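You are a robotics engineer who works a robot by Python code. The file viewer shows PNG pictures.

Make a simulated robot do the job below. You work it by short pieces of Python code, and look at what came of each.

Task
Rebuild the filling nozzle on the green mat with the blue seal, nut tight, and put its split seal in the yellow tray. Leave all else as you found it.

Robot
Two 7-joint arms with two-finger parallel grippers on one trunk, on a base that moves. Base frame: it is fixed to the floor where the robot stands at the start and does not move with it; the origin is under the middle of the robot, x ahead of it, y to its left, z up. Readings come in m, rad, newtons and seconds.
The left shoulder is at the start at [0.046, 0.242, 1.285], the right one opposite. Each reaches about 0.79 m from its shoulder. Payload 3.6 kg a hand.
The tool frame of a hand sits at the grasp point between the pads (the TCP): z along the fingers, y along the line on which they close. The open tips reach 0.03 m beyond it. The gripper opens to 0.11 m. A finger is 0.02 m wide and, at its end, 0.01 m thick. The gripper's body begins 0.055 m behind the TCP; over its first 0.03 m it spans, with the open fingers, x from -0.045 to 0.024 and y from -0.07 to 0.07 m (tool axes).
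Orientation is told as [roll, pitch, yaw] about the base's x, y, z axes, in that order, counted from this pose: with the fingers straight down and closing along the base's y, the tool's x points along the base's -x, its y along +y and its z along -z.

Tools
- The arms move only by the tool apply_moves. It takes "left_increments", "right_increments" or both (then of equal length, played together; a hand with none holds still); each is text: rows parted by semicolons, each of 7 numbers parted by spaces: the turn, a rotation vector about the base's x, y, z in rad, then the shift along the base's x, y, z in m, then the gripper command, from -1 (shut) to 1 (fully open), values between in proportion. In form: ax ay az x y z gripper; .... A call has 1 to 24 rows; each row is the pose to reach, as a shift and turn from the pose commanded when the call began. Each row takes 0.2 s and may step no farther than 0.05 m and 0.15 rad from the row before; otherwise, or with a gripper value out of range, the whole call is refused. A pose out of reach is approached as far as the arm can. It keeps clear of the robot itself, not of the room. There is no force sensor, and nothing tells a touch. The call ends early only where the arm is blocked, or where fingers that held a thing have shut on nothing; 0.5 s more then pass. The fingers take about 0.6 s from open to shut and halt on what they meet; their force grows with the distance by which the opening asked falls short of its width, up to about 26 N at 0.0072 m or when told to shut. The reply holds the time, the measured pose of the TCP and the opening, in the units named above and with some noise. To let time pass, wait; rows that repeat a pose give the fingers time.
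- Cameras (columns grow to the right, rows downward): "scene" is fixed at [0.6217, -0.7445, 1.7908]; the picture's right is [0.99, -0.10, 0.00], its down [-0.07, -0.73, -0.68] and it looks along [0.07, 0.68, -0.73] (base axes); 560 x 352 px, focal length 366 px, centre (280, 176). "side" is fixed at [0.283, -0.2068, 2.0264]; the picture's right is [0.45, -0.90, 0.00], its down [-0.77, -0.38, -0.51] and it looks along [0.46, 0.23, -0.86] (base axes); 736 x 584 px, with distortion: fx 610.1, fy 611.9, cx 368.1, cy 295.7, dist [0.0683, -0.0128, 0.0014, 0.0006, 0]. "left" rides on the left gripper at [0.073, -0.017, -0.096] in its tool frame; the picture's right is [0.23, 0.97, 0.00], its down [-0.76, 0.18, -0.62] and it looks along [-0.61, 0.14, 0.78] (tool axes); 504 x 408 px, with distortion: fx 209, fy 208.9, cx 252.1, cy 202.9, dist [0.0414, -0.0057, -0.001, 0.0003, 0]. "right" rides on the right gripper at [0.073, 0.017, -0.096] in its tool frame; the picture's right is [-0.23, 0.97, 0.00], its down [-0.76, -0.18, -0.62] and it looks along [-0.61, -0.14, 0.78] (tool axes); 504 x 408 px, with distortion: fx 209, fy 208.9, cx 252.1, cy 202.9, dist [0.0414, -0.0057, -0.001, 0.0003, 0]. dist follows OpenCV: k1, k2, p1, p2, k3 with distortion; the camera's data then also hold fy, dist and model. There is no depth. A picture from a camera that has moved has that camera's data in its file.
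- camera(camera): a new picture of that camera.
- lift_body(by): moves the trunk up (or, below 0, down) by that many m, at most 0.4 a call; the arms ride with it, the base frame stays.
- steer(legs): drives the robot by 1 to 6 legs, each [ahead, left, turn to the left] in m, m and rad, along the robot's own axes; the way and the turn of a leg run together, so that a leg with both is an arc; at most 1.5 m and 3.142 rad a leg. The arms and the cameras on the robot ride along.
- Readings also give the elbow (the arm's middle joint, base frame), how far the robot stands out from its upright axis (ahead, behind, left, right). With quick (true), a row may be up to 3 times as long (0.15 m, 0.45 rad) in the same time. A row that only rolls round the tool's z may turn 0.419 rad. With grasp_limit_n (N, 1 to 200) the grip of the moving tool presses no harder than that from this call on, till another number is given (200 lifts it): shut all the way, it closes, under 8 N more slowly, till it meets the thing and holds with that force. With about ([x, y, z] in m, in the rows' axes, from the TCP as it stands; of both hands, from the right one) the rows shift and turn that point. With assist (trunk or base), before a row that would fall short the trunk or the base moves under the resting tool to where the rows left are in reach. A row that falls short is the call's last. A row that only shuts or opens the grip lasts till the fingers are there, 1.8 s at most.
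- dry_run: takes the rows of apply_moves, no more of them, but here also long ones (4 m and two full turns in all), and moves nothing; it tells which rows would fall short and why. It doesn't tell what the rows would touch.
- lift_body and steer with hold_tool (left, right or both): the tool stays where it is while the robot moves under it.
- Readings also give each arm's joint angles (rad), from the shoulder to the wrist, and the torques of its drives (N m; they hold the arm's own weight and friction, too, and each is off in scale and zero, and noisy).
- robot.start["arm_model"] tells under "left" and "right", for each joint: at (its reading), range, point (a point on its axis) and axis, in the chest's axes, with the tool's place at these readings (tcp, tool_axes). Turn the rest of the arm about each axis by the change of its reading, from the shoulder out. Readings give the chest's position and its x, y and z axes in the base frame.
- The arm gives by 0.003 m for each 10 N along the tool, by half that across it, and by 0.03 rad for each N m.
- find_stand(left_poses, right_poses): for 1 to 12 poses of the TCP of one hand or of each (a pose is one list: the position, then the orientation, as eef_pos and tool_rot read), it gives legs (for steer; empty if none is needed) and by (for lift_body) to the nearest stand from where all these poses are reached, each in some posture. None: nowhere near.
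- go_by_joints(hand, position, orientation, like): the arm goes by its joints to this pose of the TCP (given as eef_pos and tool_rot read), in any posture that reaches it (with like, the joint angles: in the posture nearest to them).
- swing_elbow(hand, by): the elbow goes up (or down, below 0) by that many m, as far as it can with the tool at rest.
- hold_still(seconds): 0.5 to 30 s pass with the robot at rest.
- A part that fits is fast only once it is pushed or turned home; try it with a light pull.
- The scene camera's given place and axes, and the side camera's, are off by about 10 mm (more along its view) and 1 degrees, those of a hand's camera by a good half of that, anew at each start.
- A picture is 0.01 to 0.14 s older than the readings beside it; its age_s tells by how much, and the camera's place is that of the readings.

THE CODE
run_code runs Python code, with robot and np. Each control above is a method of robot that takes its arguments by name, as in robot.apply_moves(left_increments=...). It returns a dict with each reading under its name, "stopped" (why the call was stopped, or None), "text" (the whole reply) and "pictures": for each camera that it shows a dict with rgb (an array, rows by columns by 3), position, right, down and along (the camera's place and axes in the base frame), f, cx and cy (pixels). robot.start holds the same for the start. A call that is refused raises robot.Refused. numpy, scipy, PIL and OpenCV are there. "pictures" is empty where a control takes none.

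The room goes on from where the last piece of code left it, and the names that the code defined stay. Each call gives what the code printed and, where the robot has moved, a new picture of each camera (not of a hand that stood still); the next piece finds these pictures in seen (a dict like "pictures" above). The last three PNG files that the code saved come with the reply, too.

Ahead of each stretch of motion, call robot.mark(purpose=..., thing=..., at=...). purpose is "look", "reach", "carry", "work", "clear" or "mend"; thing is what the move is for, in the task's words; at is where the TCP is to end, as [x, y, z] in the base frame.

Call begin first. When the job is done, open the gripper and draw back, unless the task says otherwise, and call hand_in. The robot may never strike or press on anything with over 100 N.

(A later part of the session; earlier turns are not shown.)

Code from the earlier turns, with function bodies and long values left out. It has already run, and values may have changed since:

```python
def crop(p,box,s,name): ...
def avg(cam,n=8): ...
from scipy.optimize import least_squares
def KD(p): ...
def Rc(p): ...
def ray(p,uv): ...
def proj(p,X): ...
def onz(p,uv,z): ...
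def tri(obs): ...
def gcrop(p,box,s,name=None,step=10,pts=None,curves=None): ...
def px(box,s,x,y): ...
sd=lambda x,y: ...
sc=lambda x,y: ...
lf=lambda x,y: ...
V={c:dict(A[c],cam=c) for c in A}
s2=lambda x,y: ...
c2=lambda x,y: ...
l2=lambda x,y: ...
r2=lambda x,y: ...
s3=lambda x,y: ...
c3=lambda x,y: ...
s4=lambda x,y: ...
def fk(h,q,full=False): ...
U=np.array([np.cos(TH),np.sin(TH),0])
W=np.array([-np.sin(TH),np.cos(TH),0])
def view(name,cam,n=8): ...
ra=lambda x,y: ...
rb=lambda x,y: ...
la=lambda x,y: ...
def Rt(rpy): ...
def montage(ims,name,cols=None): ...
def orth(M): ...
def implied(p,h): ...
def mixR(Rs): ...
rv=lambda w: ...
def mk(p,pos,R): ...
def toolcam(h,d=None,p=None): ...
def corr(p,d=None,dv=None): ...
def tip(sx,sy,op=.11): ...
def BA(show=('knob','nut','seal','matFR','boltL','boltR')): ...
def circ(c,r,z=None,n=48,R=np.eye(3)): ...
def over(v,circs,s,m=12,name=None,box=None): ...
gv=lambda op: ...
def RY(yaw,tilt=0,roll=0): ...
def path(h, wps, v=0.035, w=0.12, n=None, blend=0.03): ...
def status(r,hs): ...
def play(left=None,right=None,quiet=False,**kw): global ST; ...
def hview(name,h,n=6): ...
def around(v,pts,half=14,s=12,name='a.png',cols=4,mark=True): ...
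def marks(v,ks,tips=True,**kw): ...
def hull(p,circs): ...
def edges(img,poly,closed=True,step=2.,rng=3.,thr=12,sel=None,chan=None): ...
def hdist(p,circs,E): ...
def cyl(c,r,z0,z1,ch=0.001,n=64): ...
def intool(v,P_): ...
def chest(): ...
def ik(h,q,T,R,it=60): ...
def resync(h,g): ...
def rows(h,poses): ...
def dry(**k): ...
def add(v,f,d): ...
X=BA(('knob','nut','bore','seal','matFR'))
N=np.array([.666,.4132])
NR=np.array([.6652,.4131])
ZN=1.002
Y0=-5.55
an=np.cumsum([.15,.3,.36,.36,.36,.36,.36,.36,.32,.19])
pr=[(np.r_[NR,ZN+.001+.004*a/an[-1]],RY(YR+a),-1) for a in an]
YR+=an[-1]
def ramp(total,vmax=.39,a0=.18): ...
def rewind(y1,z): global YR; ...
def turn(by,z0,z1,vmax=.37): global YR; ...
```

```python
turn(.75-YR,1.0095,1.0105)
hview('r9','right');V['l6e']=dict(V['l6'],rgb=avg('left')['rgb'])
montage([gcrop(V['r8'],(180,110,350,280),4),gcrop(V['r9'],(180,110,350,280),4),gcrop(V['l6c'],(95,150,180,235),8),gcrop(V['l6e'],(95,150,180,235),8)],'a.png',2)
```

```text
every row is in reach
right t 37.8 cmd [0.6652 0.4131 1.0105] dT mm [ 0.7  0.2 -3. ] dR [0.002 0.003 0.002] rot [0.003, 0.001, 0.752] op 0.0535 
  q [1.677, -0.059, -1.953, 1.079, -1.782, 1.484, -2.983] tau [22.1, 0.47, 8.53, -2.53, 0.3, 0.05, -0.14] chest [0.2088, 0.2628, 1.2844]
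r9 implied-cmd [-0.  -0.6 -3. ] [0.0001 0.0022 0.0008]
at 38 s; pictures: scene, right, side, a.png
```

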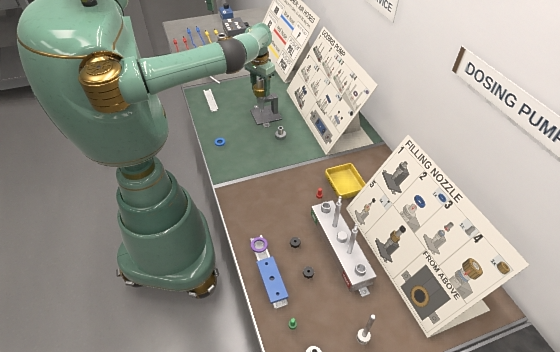

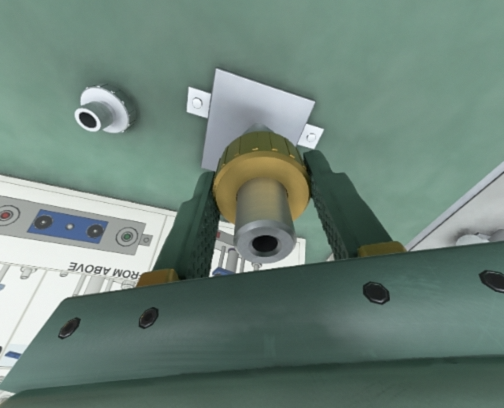

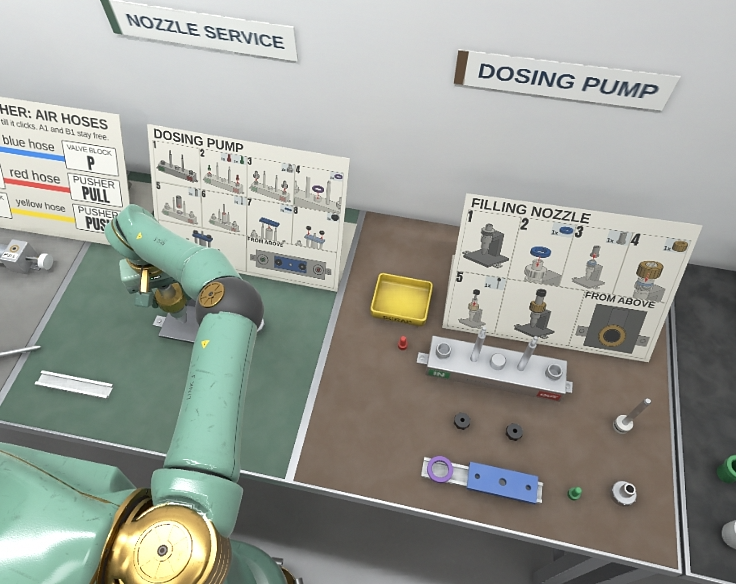

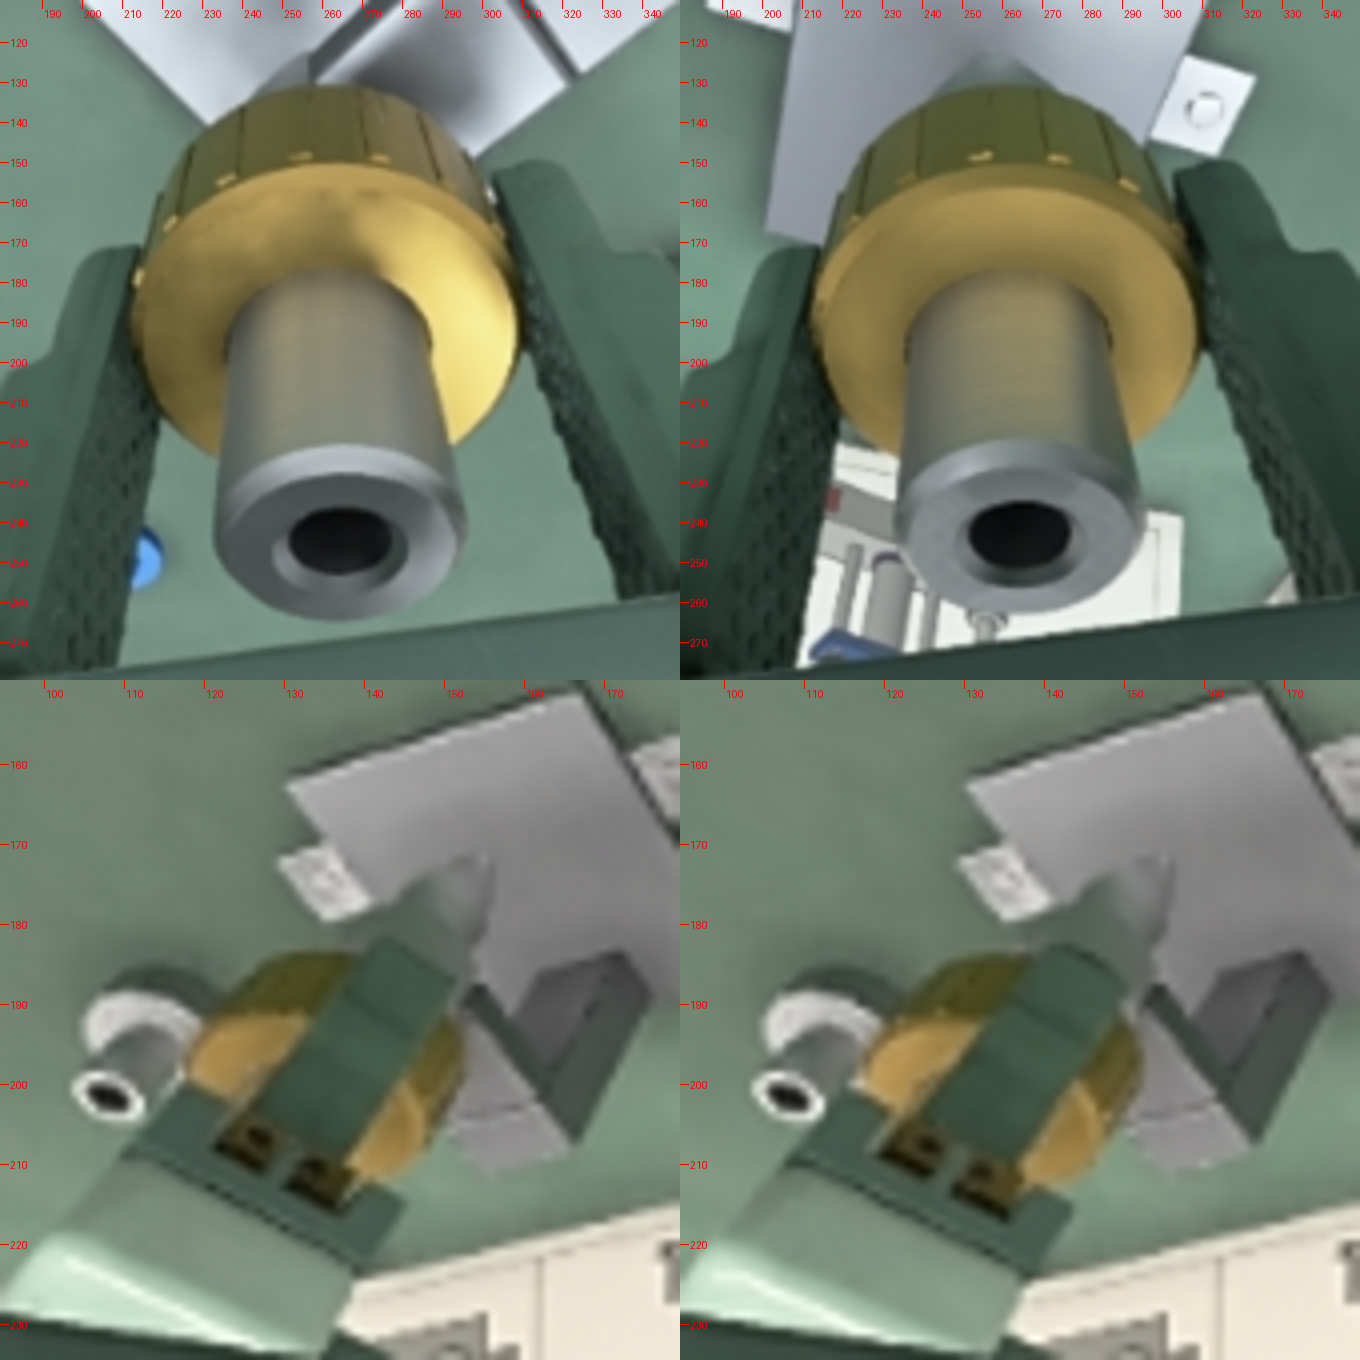

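```python
rewind(-3.15,1.007)
hview('r10','right')
turn(3.85,1.0075,1.012)
hview('r11','right');V['l6f']=dict(V['l6'],rgb=avg('left')['rgb'])
montage([gcrop(V['r10'],(180,110,350,280),4),gcrop(V['r11'],(180,110,350,280),4),gcrop(V['l6e'],(95,150,180,235),8),gcrop(V['l6f'],(95,150,180,235),8)],'a.png',2)
```

```text
every row is in reach
right t 41.4 cmd [0.6652 0.4131 1.007 ] dT mm [1.1 0.  0.8] dR [-0.004 -0.002 -0.003] rot [0.004, 0.002, 3.13] op 0.0534 
  q [1.496, -0.023, -1.642, 1.07, -2.206, 1.737, 0.829] tau [17.54, -1.36, 6.43, 0.87, 0.47, 0.1, -0.2] chest [0.2083, 0.2609, 1.2858]
r10 implied-cmd [ 0.3 -1.4  0.1] [-0.0038 -0.002  -0.0057]
every row is in reach
right t 44.2 cmd [0.6652 0.4131 1.012 ] dT mm [ 0.  -1.7 -3.6] dR [-0.002  0.005  0.001] rot [0.002, 0.005, 0.701] op 0.0534 
  q [1.667, -0.058, -1.941, 1.072, -1.796, 1.497, -2.941] tau [22.4, 0.12, 8.51, -2.73, -0.09, -0.72, -0.15] chest [0.2083, 0.2608, 1.2854]
r11 implied-cmd [ 0.9 -0.3 -3.5] [-0.0009  0.0055  0.0011]
at 44 s; pictures: scene, side, a.png
```

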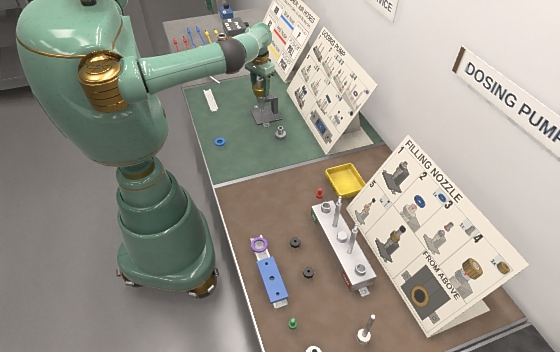

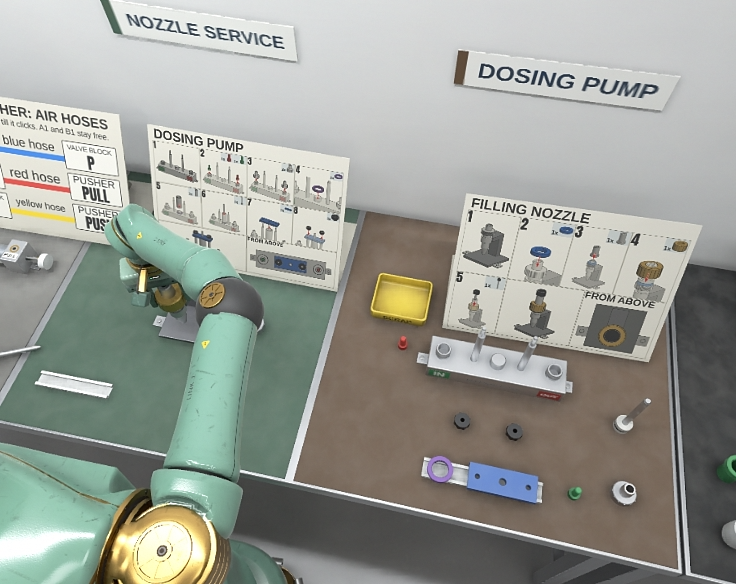

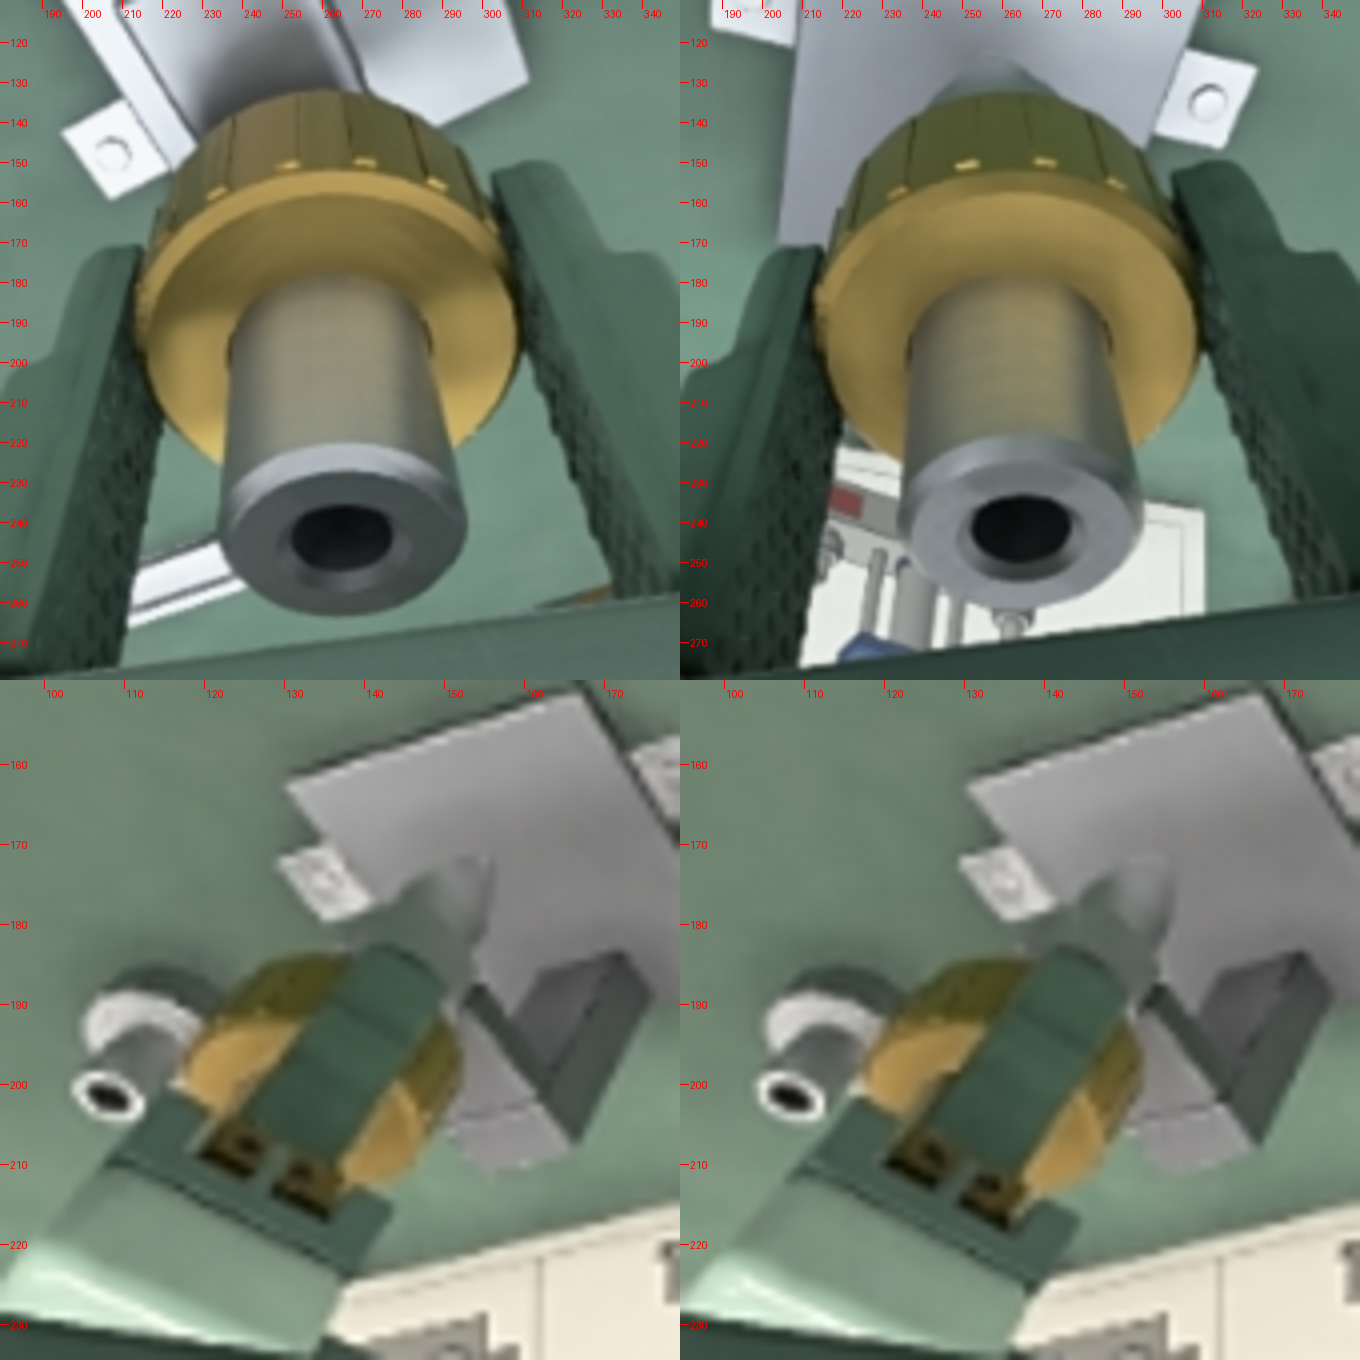

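```python
rewind(-5.45,1.0085)
hview('r12','right')
turn(6.15,1.0095,1.0145)
hview('r13','right');V['l6g']=dict(V['l6'],rgb=avg('left')['rgb'])
montage([gcrop(V['r12'],(180,110,350,280),4),gcrop(V['r13'],(180,110,350,280),4),gcrop(V['l6f'],(95,150,180,235),8),gcrop(V['l6g'],(95,150,180,235),8)],'a.png',2)
```

```text
every row is in reach
right t 49.0 cmd [0.6652 0.4131 1.0085] dT mm [-0.4  0.1 -0.3] dR [-0.001  0.001 -0.005] rot [0.0, 0.002, 0.828] op 0.0539 
  q [1.344, -0.031, -1.363, 1.073, -2.585, 1.97, 2.978] tau [16.62, -1.79, 6.41, 2.76, 0.44, -0.06, -0.09] chest [0.2071, 0.2611, 1.2856]
r12 implied-cmd [ 0.7 -0.3  0.2] [-0.0014  0.002  -0.0034]
every row is in reach
right t 53.1 cmd [0.6652 0.4131 1.0145] dT mm [1.8 0.9 0. ] dR [0.001 0.003 0.004] rot [0.003, 0.002, 0.704] op 0.0539 
  q [1.672, -0.054, -1.927, 1.075, -1.805, 1.51, -2.946] tau [18.02, 1.35, 6.37, -1.25, 0.01, 0.06, -0.1] chest [0.2078, 0.2619, 1.2861]
r13 implied-cmd [ 0.8  0.6 -0.1] [0.0023 0.003  0.0023]
at 53 s; pictures: scene, right, side, a.png
```

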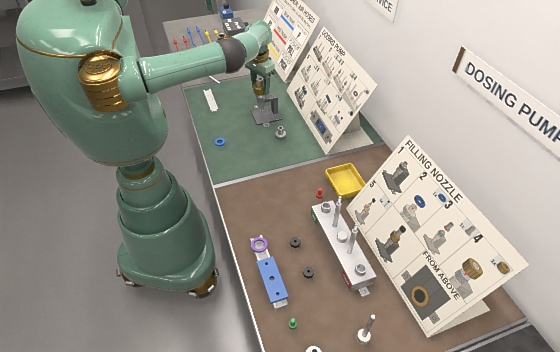

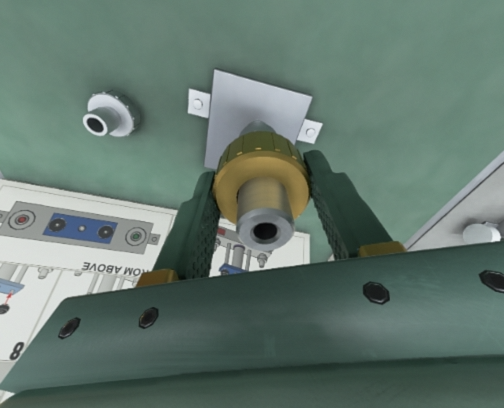

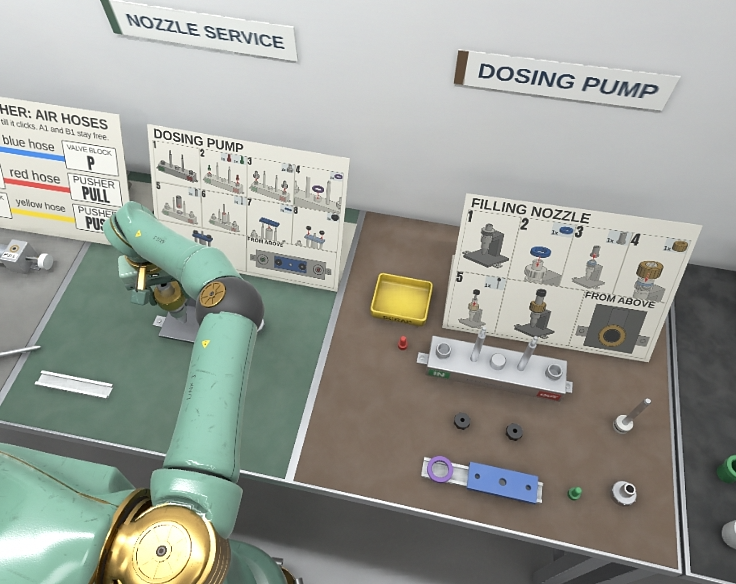

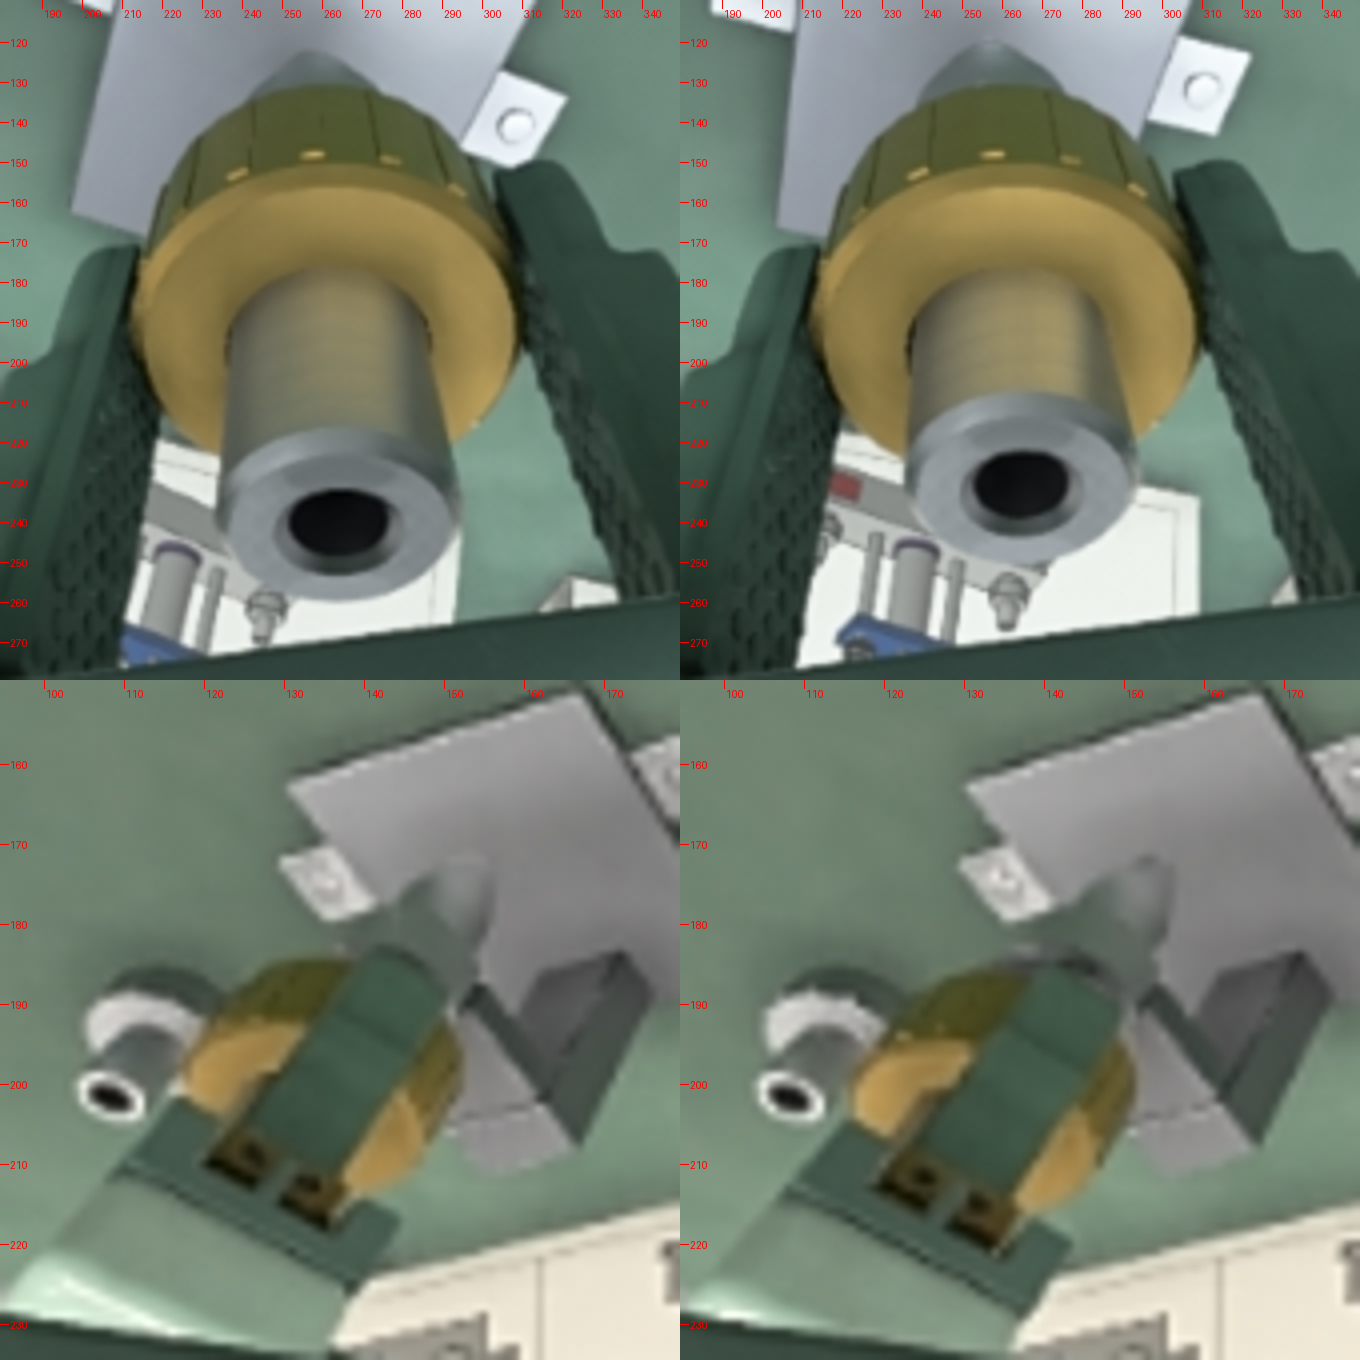

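```python
NUTP=(0.585*U+0.25*W)[:2]
robot.mark(purpose='carry',thing='nut',at=[float(NUTP[0]),float(NUTP[1]),.895])
NR2=NR+np.array([-.0003,.0002])
play(right=[(np.r_[NR2,z],RY(YR),-1) for z in(1.018,1.026,1.037,1.049,1.063,1.077,1.086)])
hview('r14','right');V['l6h']=dict(V['l6'],rgb=avg('left')['rgb'])
tc=toolcam('right')
cs=[proj(tc,c) for c in [circ([0,0],.025,.0058),circ([0,0],.027,.0078),circ([0,0],.027,.0335),circ([0,0],.0145,.0058)]]
montage([gcrop(V['r14'],(200,95,325,250),6,curves=cs),gcrop(V['l6h'],(80,155,180,255),9)],'a.png',2)
```

```text
right t 55.0 cmd [0.6649 0.4133 1.086 ] dT mm [ 1.6  1.  -1.4] dR [-0.     0.004 -0.001] rot [0.002, 0.003, 0.699] op 0.0539 
  q [1.812, -0.037, -1.89, 1.121, -1.752, 1.621, -2.985] tau [18.2, 1.71, 5.99, -2.14, 0.01, 0.03, -0.08] chest [0.2078, 0.2622, 1.2861]
r14 implied-cmd [-0.2  1.1  0.1] [ 0.0017  0.0045 -0.0002]
at 55 s; pictures: scene, right, side, a.png
```

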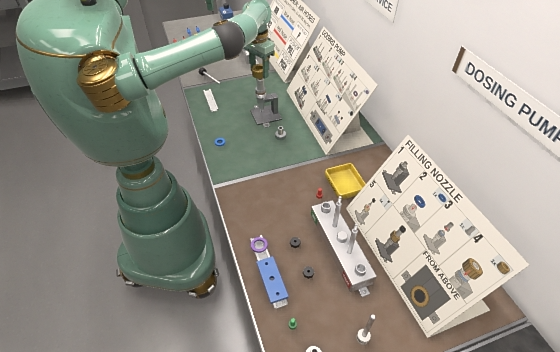

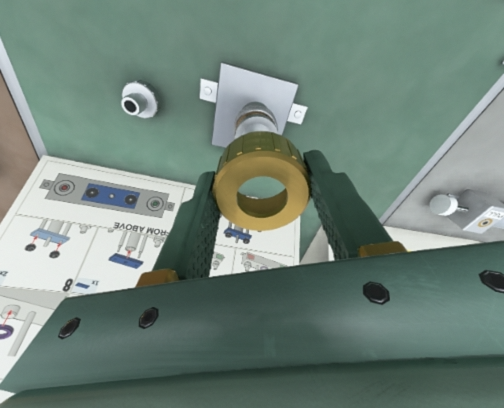

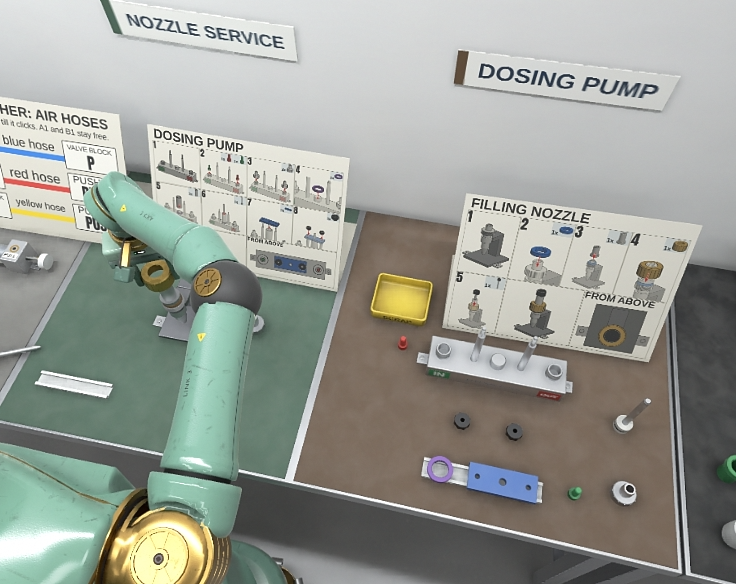

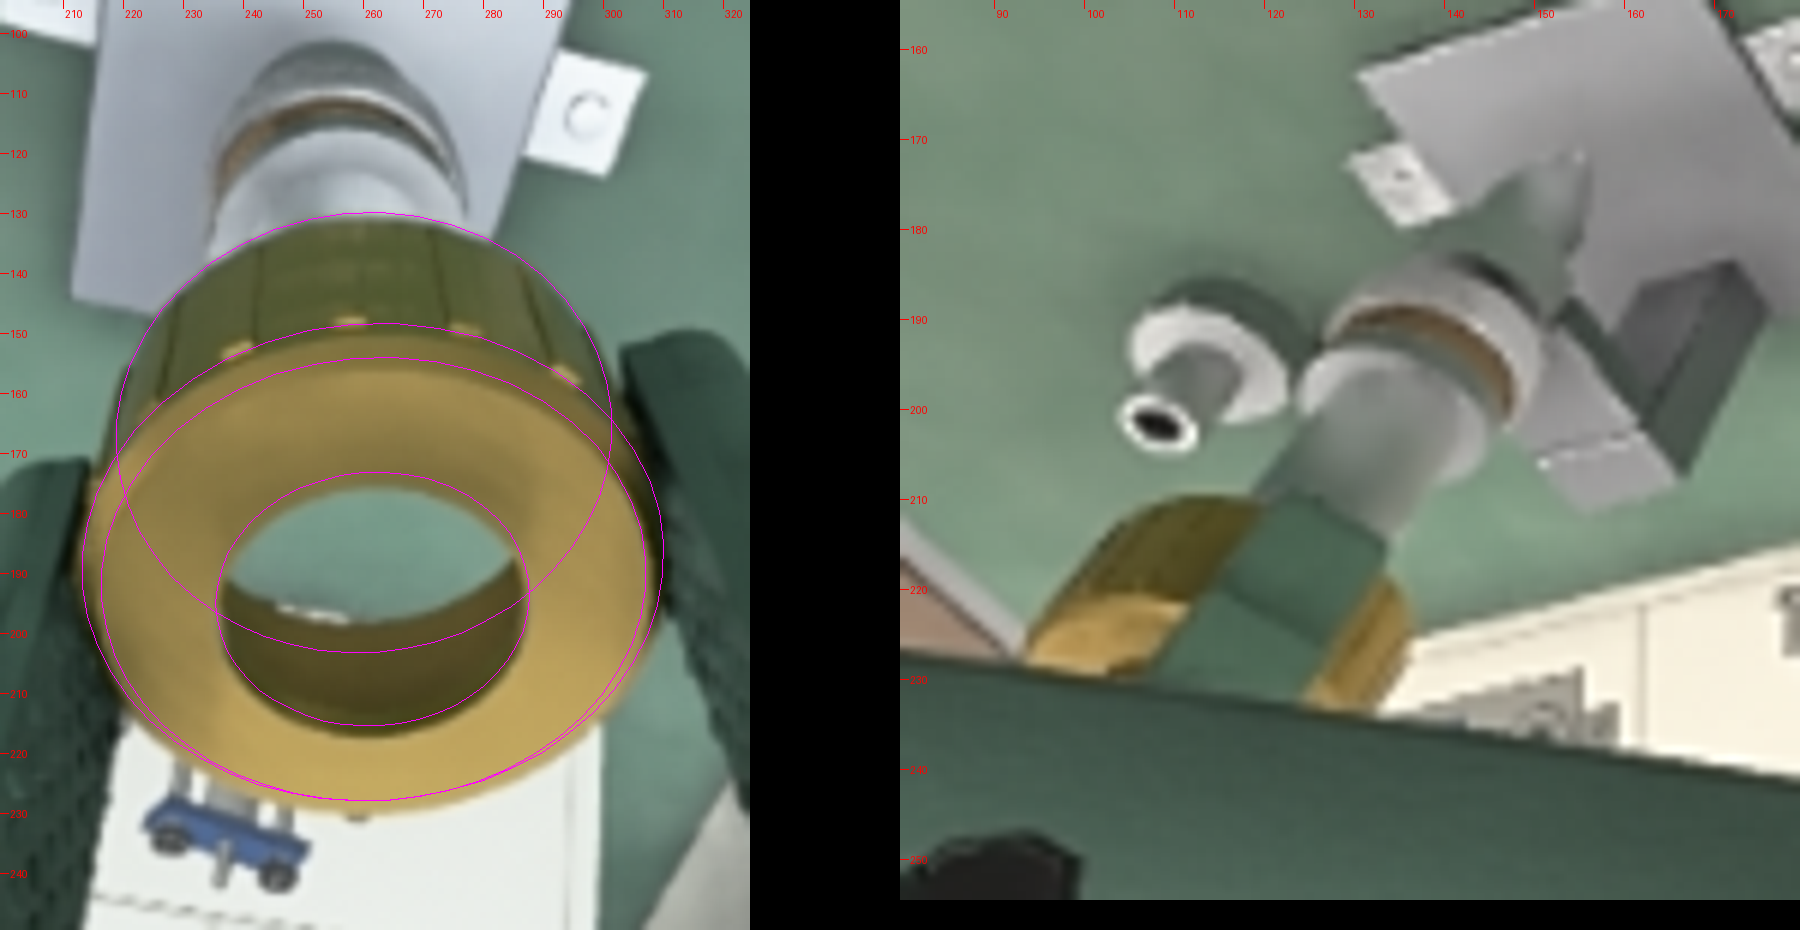

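```python
def down(T,R,g,zs): return [(np.r_[T[:2],z],R,g) for z in zs]
mid=NR2+(NUTP-NR2)*.6
pr=path('right',[(np.r_[mid,1.085],None,None),(np.r_[NUTP,.99],None,None),(np.r_[NUTP,.905],None,None)],v=.035)+down(NUTP,RY(YR),-1,[.898,.895])
assert dry(right=pr); play(right=pr)
hview('r15','right');V['l6i']=dict(V['l6'],rgb=avg('left')['rgb']);s=view('tmp','scene')
montage([gcrop(V['r15'],(200,95,325,250),6,curves=cs),gcrop(V['l6i'],(0,40,200,240),4.5)],'a.png',2)
```

```text
every row is in reach
right t 57.6 cmd [0.51   0.3804 0.895 ] dT mm [-0.1 -0.6  2.1] dR [-0.002  0.002 -0.001] rot [0.0, 0.003, 0.699] op 0.0539 
  q [1.496, -0.01, -2.061, 1.602, -2.112, 1.288, -2.262] tau [11.96, 0.37, 5.6, 0.69, -0.02, -0.37, -0.14] chest [0.2062, 0.2601, 1.2856]
r15 implied-cmd [-0.2 -0.7  3. ] [-0.0002  0.0019 -0.0008]
at 58 s; pictures: scene, right, side, a.png
```

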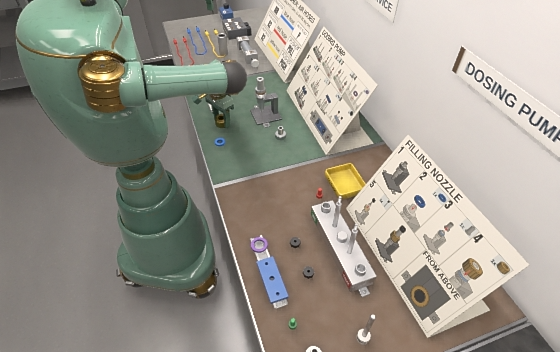

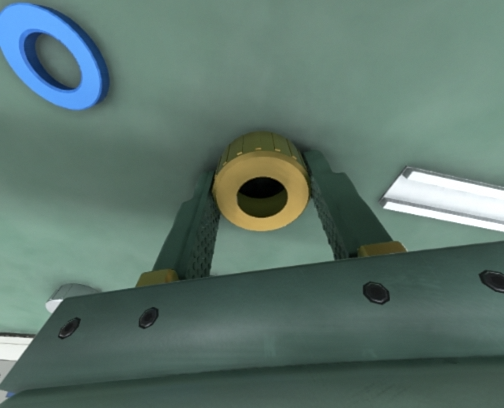

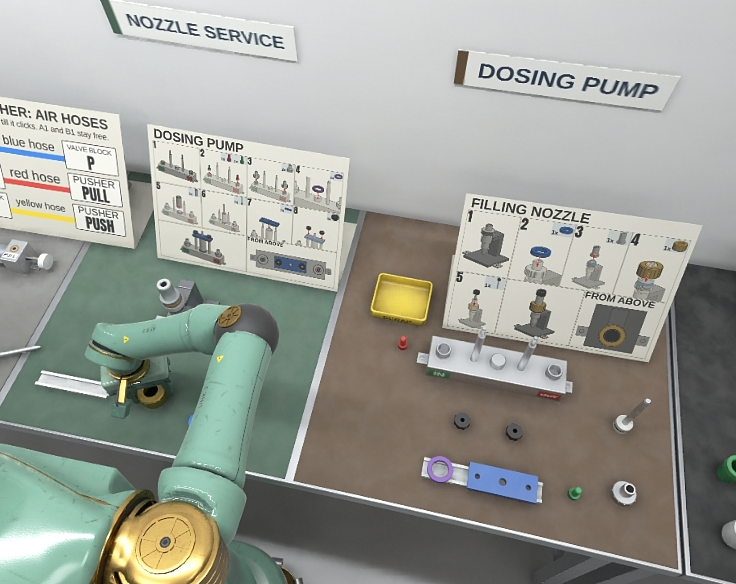

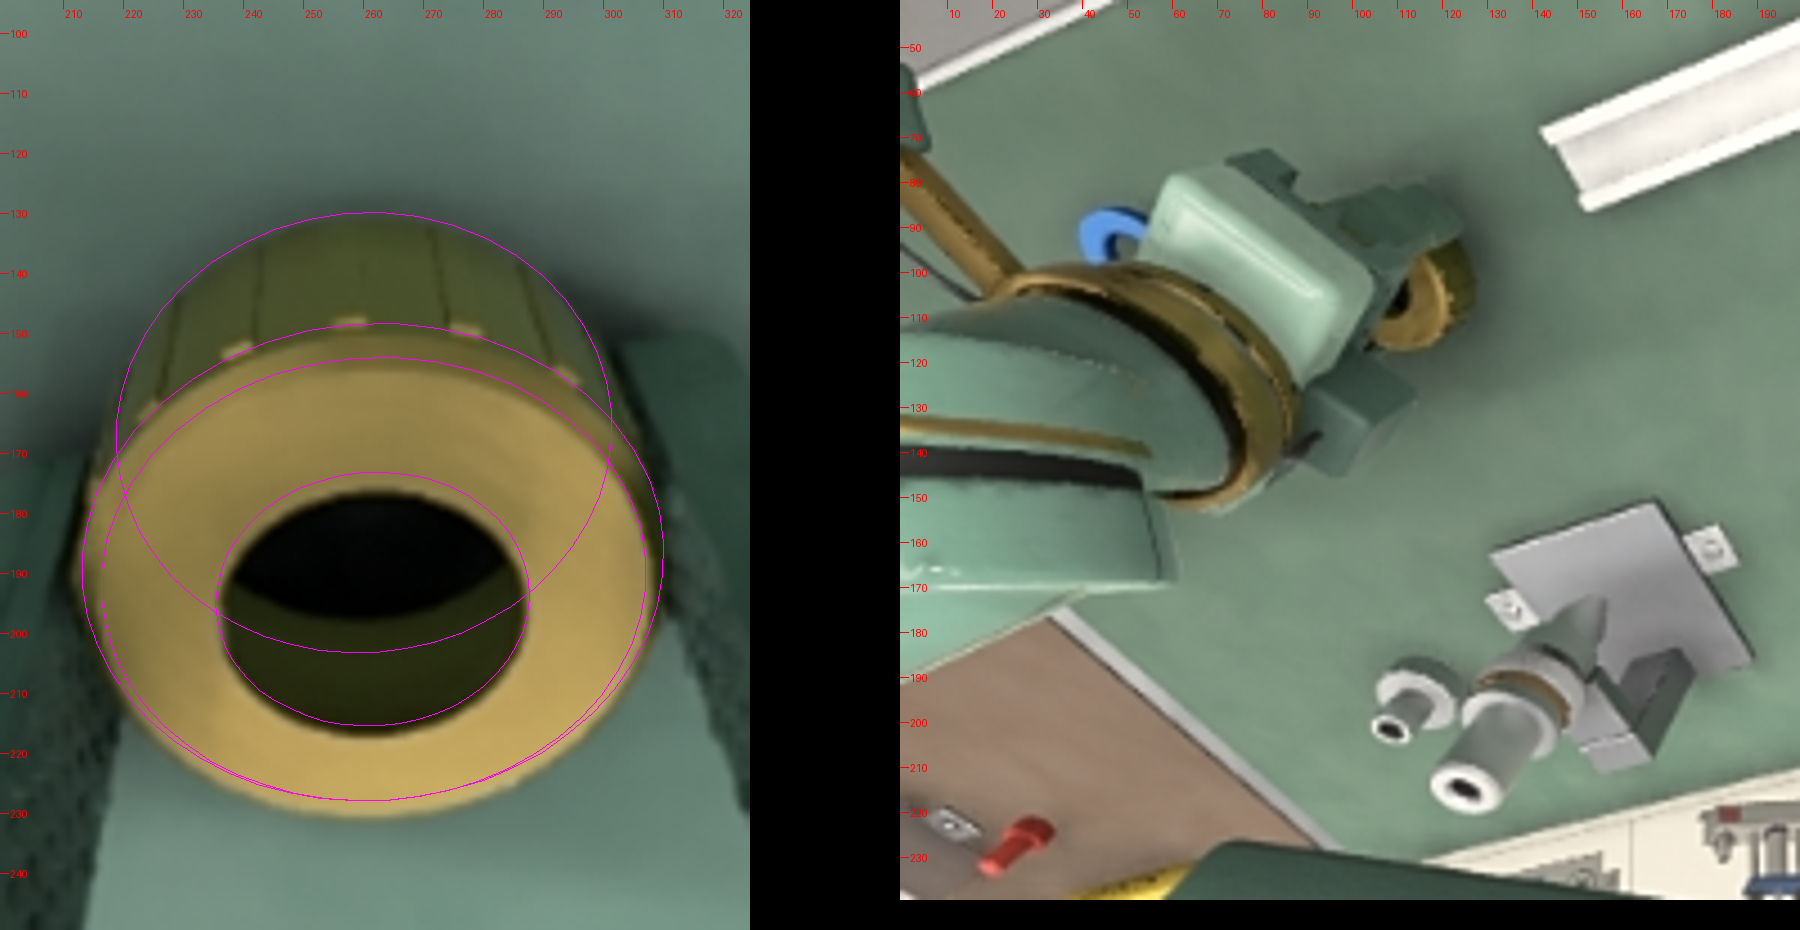

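```python
ZM=.864;NUTY=YR
NB=np.array([.6653,.4135]);YB=.5
robot.mark(purpose='clear',thing='nut',at=[float(NUTP[0]),float(NUTP[1]),.96])
play(right=[(np.r_[NUTP,.897],RY(YR),gv(.072))],quiet=True)
robot.mark(purpose='reach',thing="filling nozzle's sleeve",at=[float(NB[0]),float(NB[1]),1.036])
mid=NB+(NUTP-NB)*.6
pr=path('right',[(np.r_[NUTP,.98],None,None),(np.r_[mid,1.09],RY(.6),None),(np.r_[NB,1.095],RY(YB),gv(.055)),(np.r_[NB,1.06],None,gv(.05))],v=.04,blend=.02)+down(NB,RY(YB),gv(.045),[1.043,1.036])
assert dry(right=pr); play(right=pr)
hview('r16','right')
cs=[proj(tc,c) for c in [circ([0,0],.0135,.002),circ([0,0],.0115,0),circ([0,0],.02,.045)]]
gcrop(V['r16'],(200,95,325,250),7,'a.png',curves=cs)
```

```text
every row is in reach
right t 61.1 cmd [0.6653 0.4135 1.036 ] dT mm [1.1 0.7 0. ] dR [-0.004  0.003 -0.002] rot [-0.002, 0.004, 0.498] op 0.0453 
  q [1.717, -0.052, -1.922, 1.087, -1.785, 1.545, -2.752] tau [17.03, 1.09, 5.46, -1.65, -0.02, -0.05, -0.07] chest [0.2068, 0.2616, 1.2867]
r16 implied-cmd [1.  0.3 0.3] [-0.0032  0.0016 -0.0032]
at 61 s; pictures: scene, right, side, a.png
```

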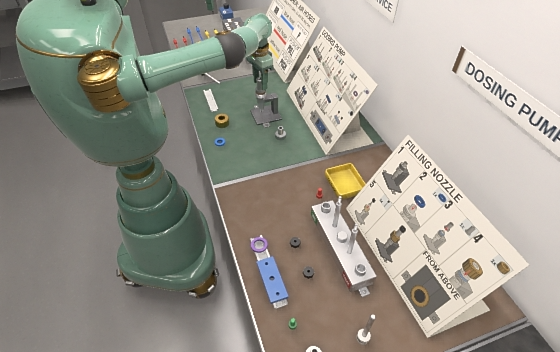

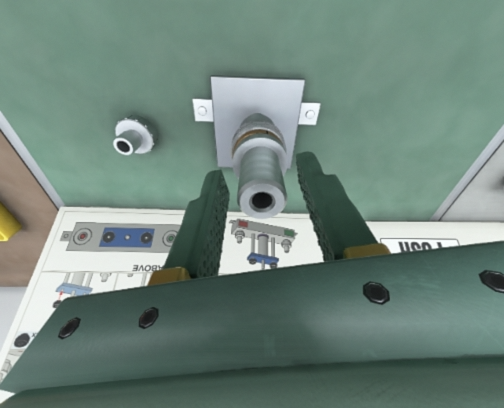

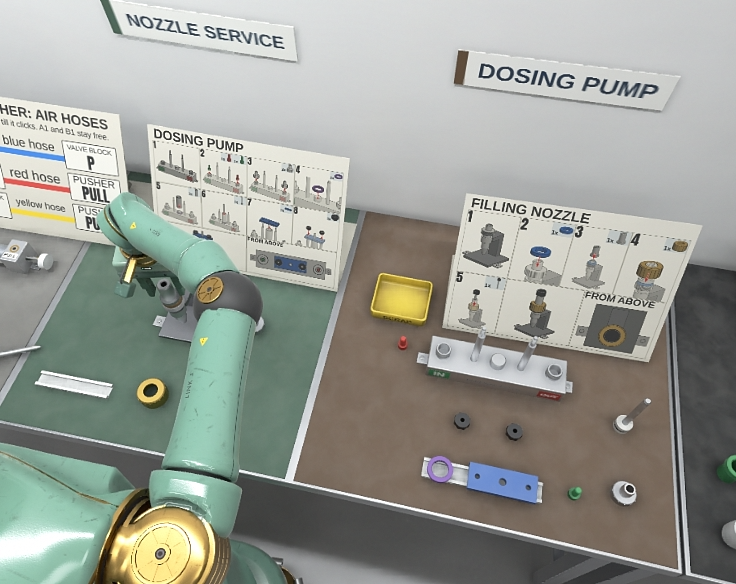

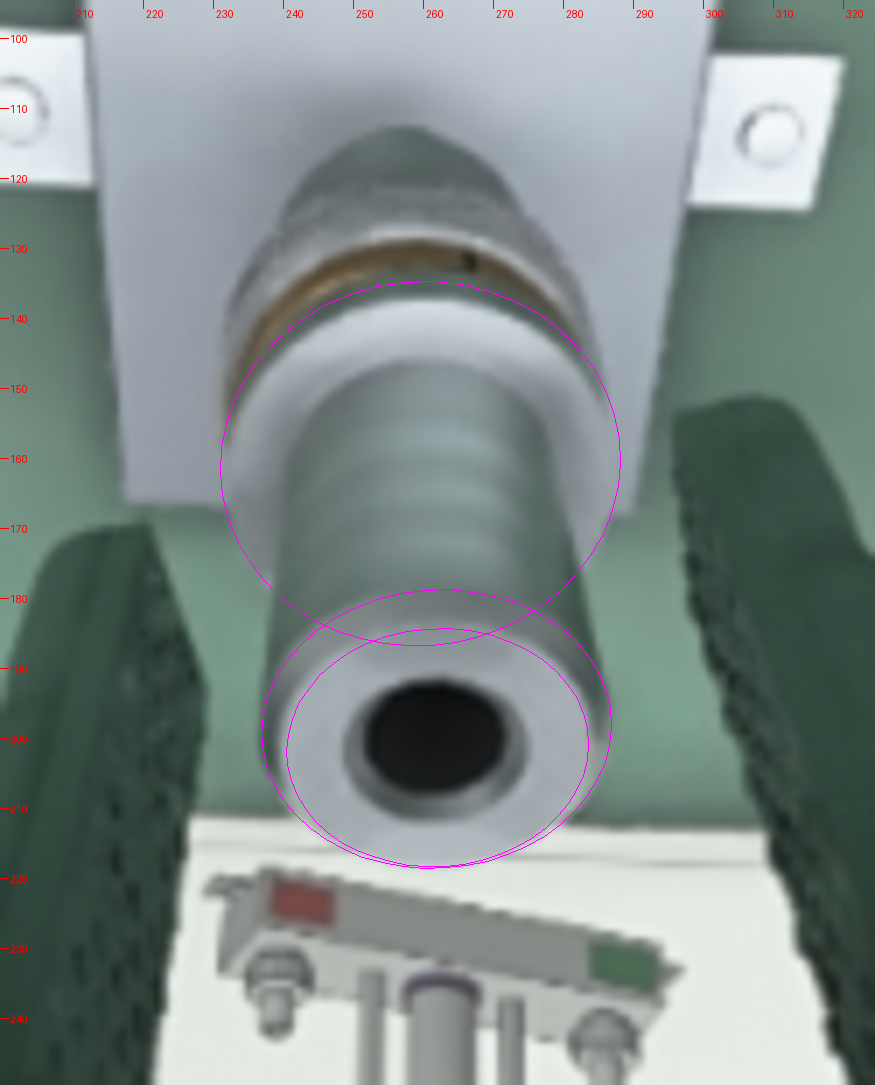

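```python
BONP=(0.635*U+0.165*W)[:2]
play(right=down(NB,RY(YB),-1,[1.036]))
hview('r17','right')
robot.mark(purpose='carry',thing="filling nozzle's sleeve",at=[float(BONP[0]),float(BONP[1]),.914])
play(right=down(NB,RY(YB),-1,[1.039,1.045,1.055,1.068,1.079]))
hview('r18','right');V['l6j']=dict(V['l6'],rgb=avg('left')['rgb'])
montage([gcrop(V['r17'],(210,95,315,230),5.5,curves=cs),gcrop(V['r18'],(210,95,315,230),5.5,curves=cs),gcrop(V['l6j'],(95,160,165,240),9)],'a.png',3)
```

```text
right t 61.7 cmd [0.6653 0.4135 1.036 ] dT mm [0.9 0.7 0.2] dR [-0.003  0.002 -0.007] rot [-0.002, 0.003, 0.493] op 0.026 
  q [1.717, -0.054, -1.922, 1.084, -1.785, 1.546, -2.756] tau [16.98, 1.09, 5.42, -1.63, 0.01, -0.22, -0.16] chest [0.2063, 0.2614, 1.2868]
r17 implied-cmd [0.7 0.4 0.5] [-0.0039  0.002  -0.0036]
right t 63.0 cmd [0.6653 0.4135 1.079 ] dT mm [ 0.8  1.4 -0.5] dR [-0.004  0.003 -0.002] rot [-0.002, 0.004, 0.498] op 0.0261 
  q [1.803, -0.042, -1.901, 1.112, -1.754, 1.613, -2.782] tau [18.04, 1.71, 6.04, -2.18, 0.05, 0.12, -0.18] chest [0.2068, 0.2617, 1.2867]
r18 implied-cmd [0.5 0.9 0.9] [-0.0044  0.0019 -0.0034]
at 63 s; pictures: scene, right, side, a.png
```

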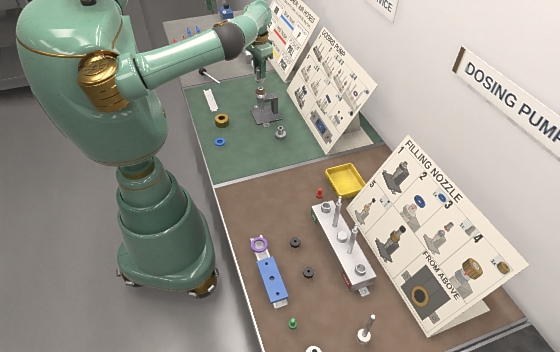

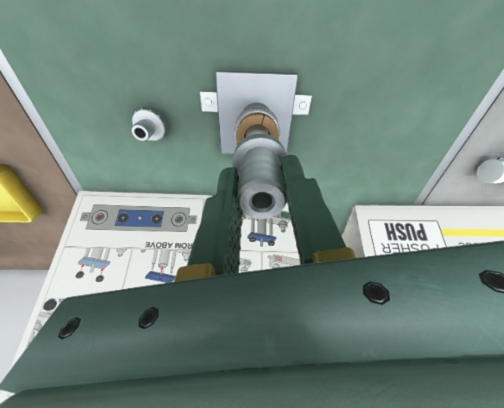

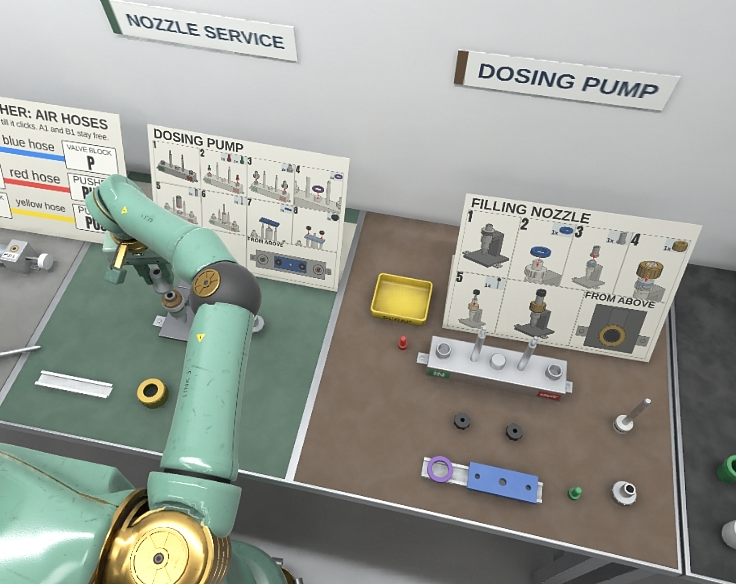

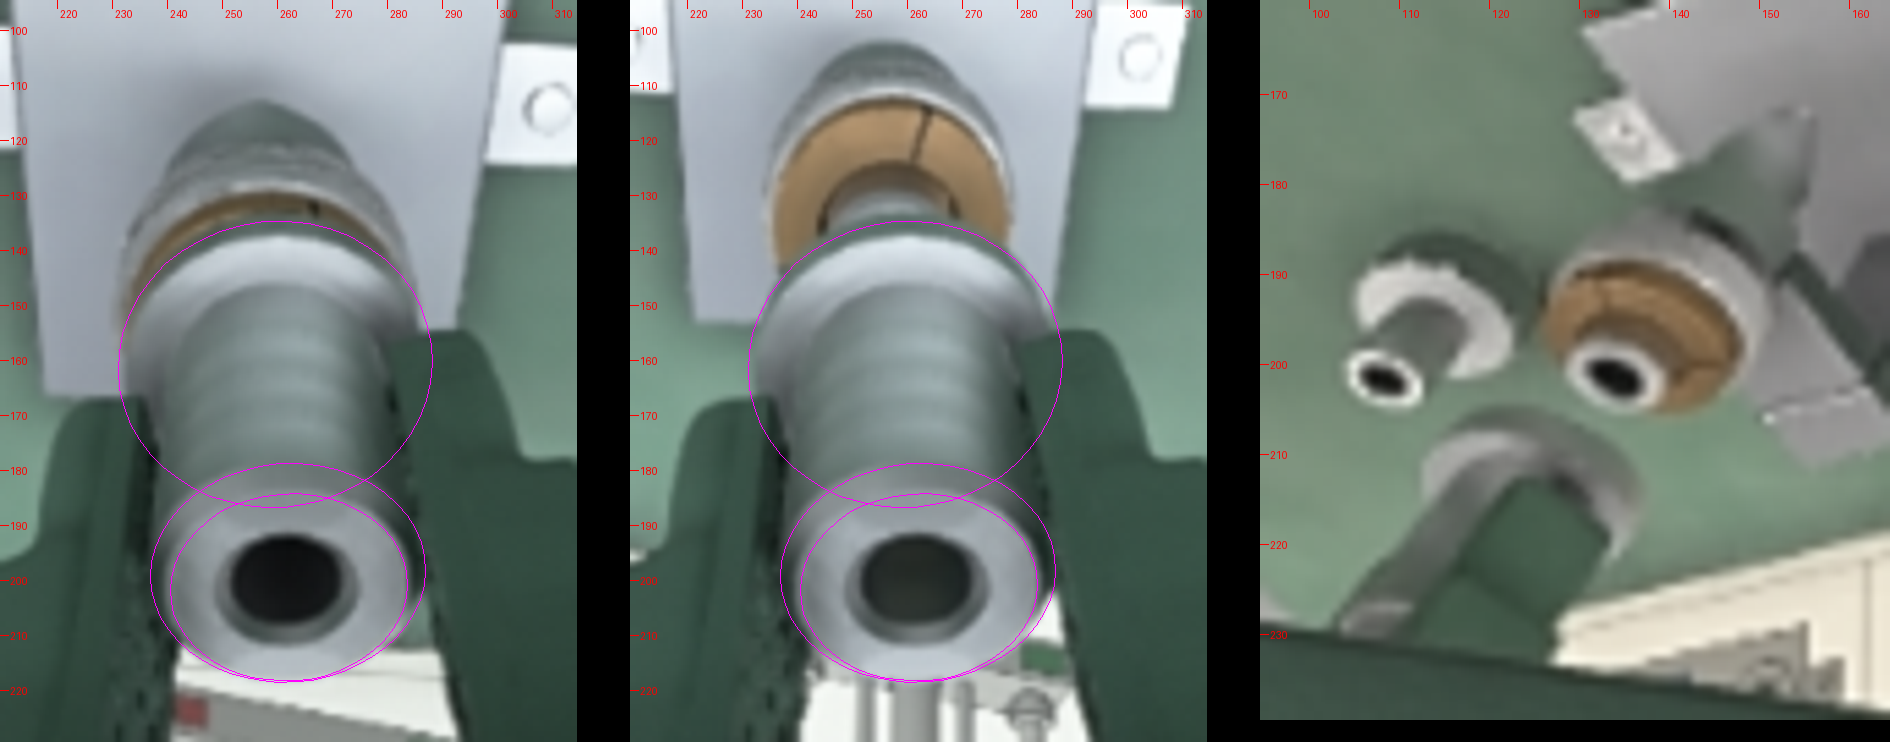

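```python
def posefit(v,obs):
    # refine one hand view's pose on known points
    p=V[v];ks=list(obs)
    def res(d): return np.r_[((proj(corr(p,None,d),np.array([X[k] for k in ks]))-np.array([obs[k] for k in ks]))/.4).ravel(),d/np.array([.0008]*3+[.0006]*3)]
    p['dv']=least_squares(res,np.zeros(6),x_scale=.001).x; return p['dv']
CS=[circ(N,.019,.986),circ(N,.019,.980),circ(N,.0205,.98),circ(N,.0205,.968),circ(N,.01,.998)]
montage([over('r18',CS,10,m=8),over('l6j',CS,18,m=6),over('r17',CS[:4]+[circ(N,.019,.992)],9,m=6)],'a.png')
SC=X['seal'][:2]
over('r15',[circ(SC,.019,.870),circ(SC,.019,.864),circ(SC,.0108,.870),circ(SC,.0108,.864)],8,box=(0,0,125,125),name='b.png')
```

```text
at 63 s; pictures: a.png, b.png
```

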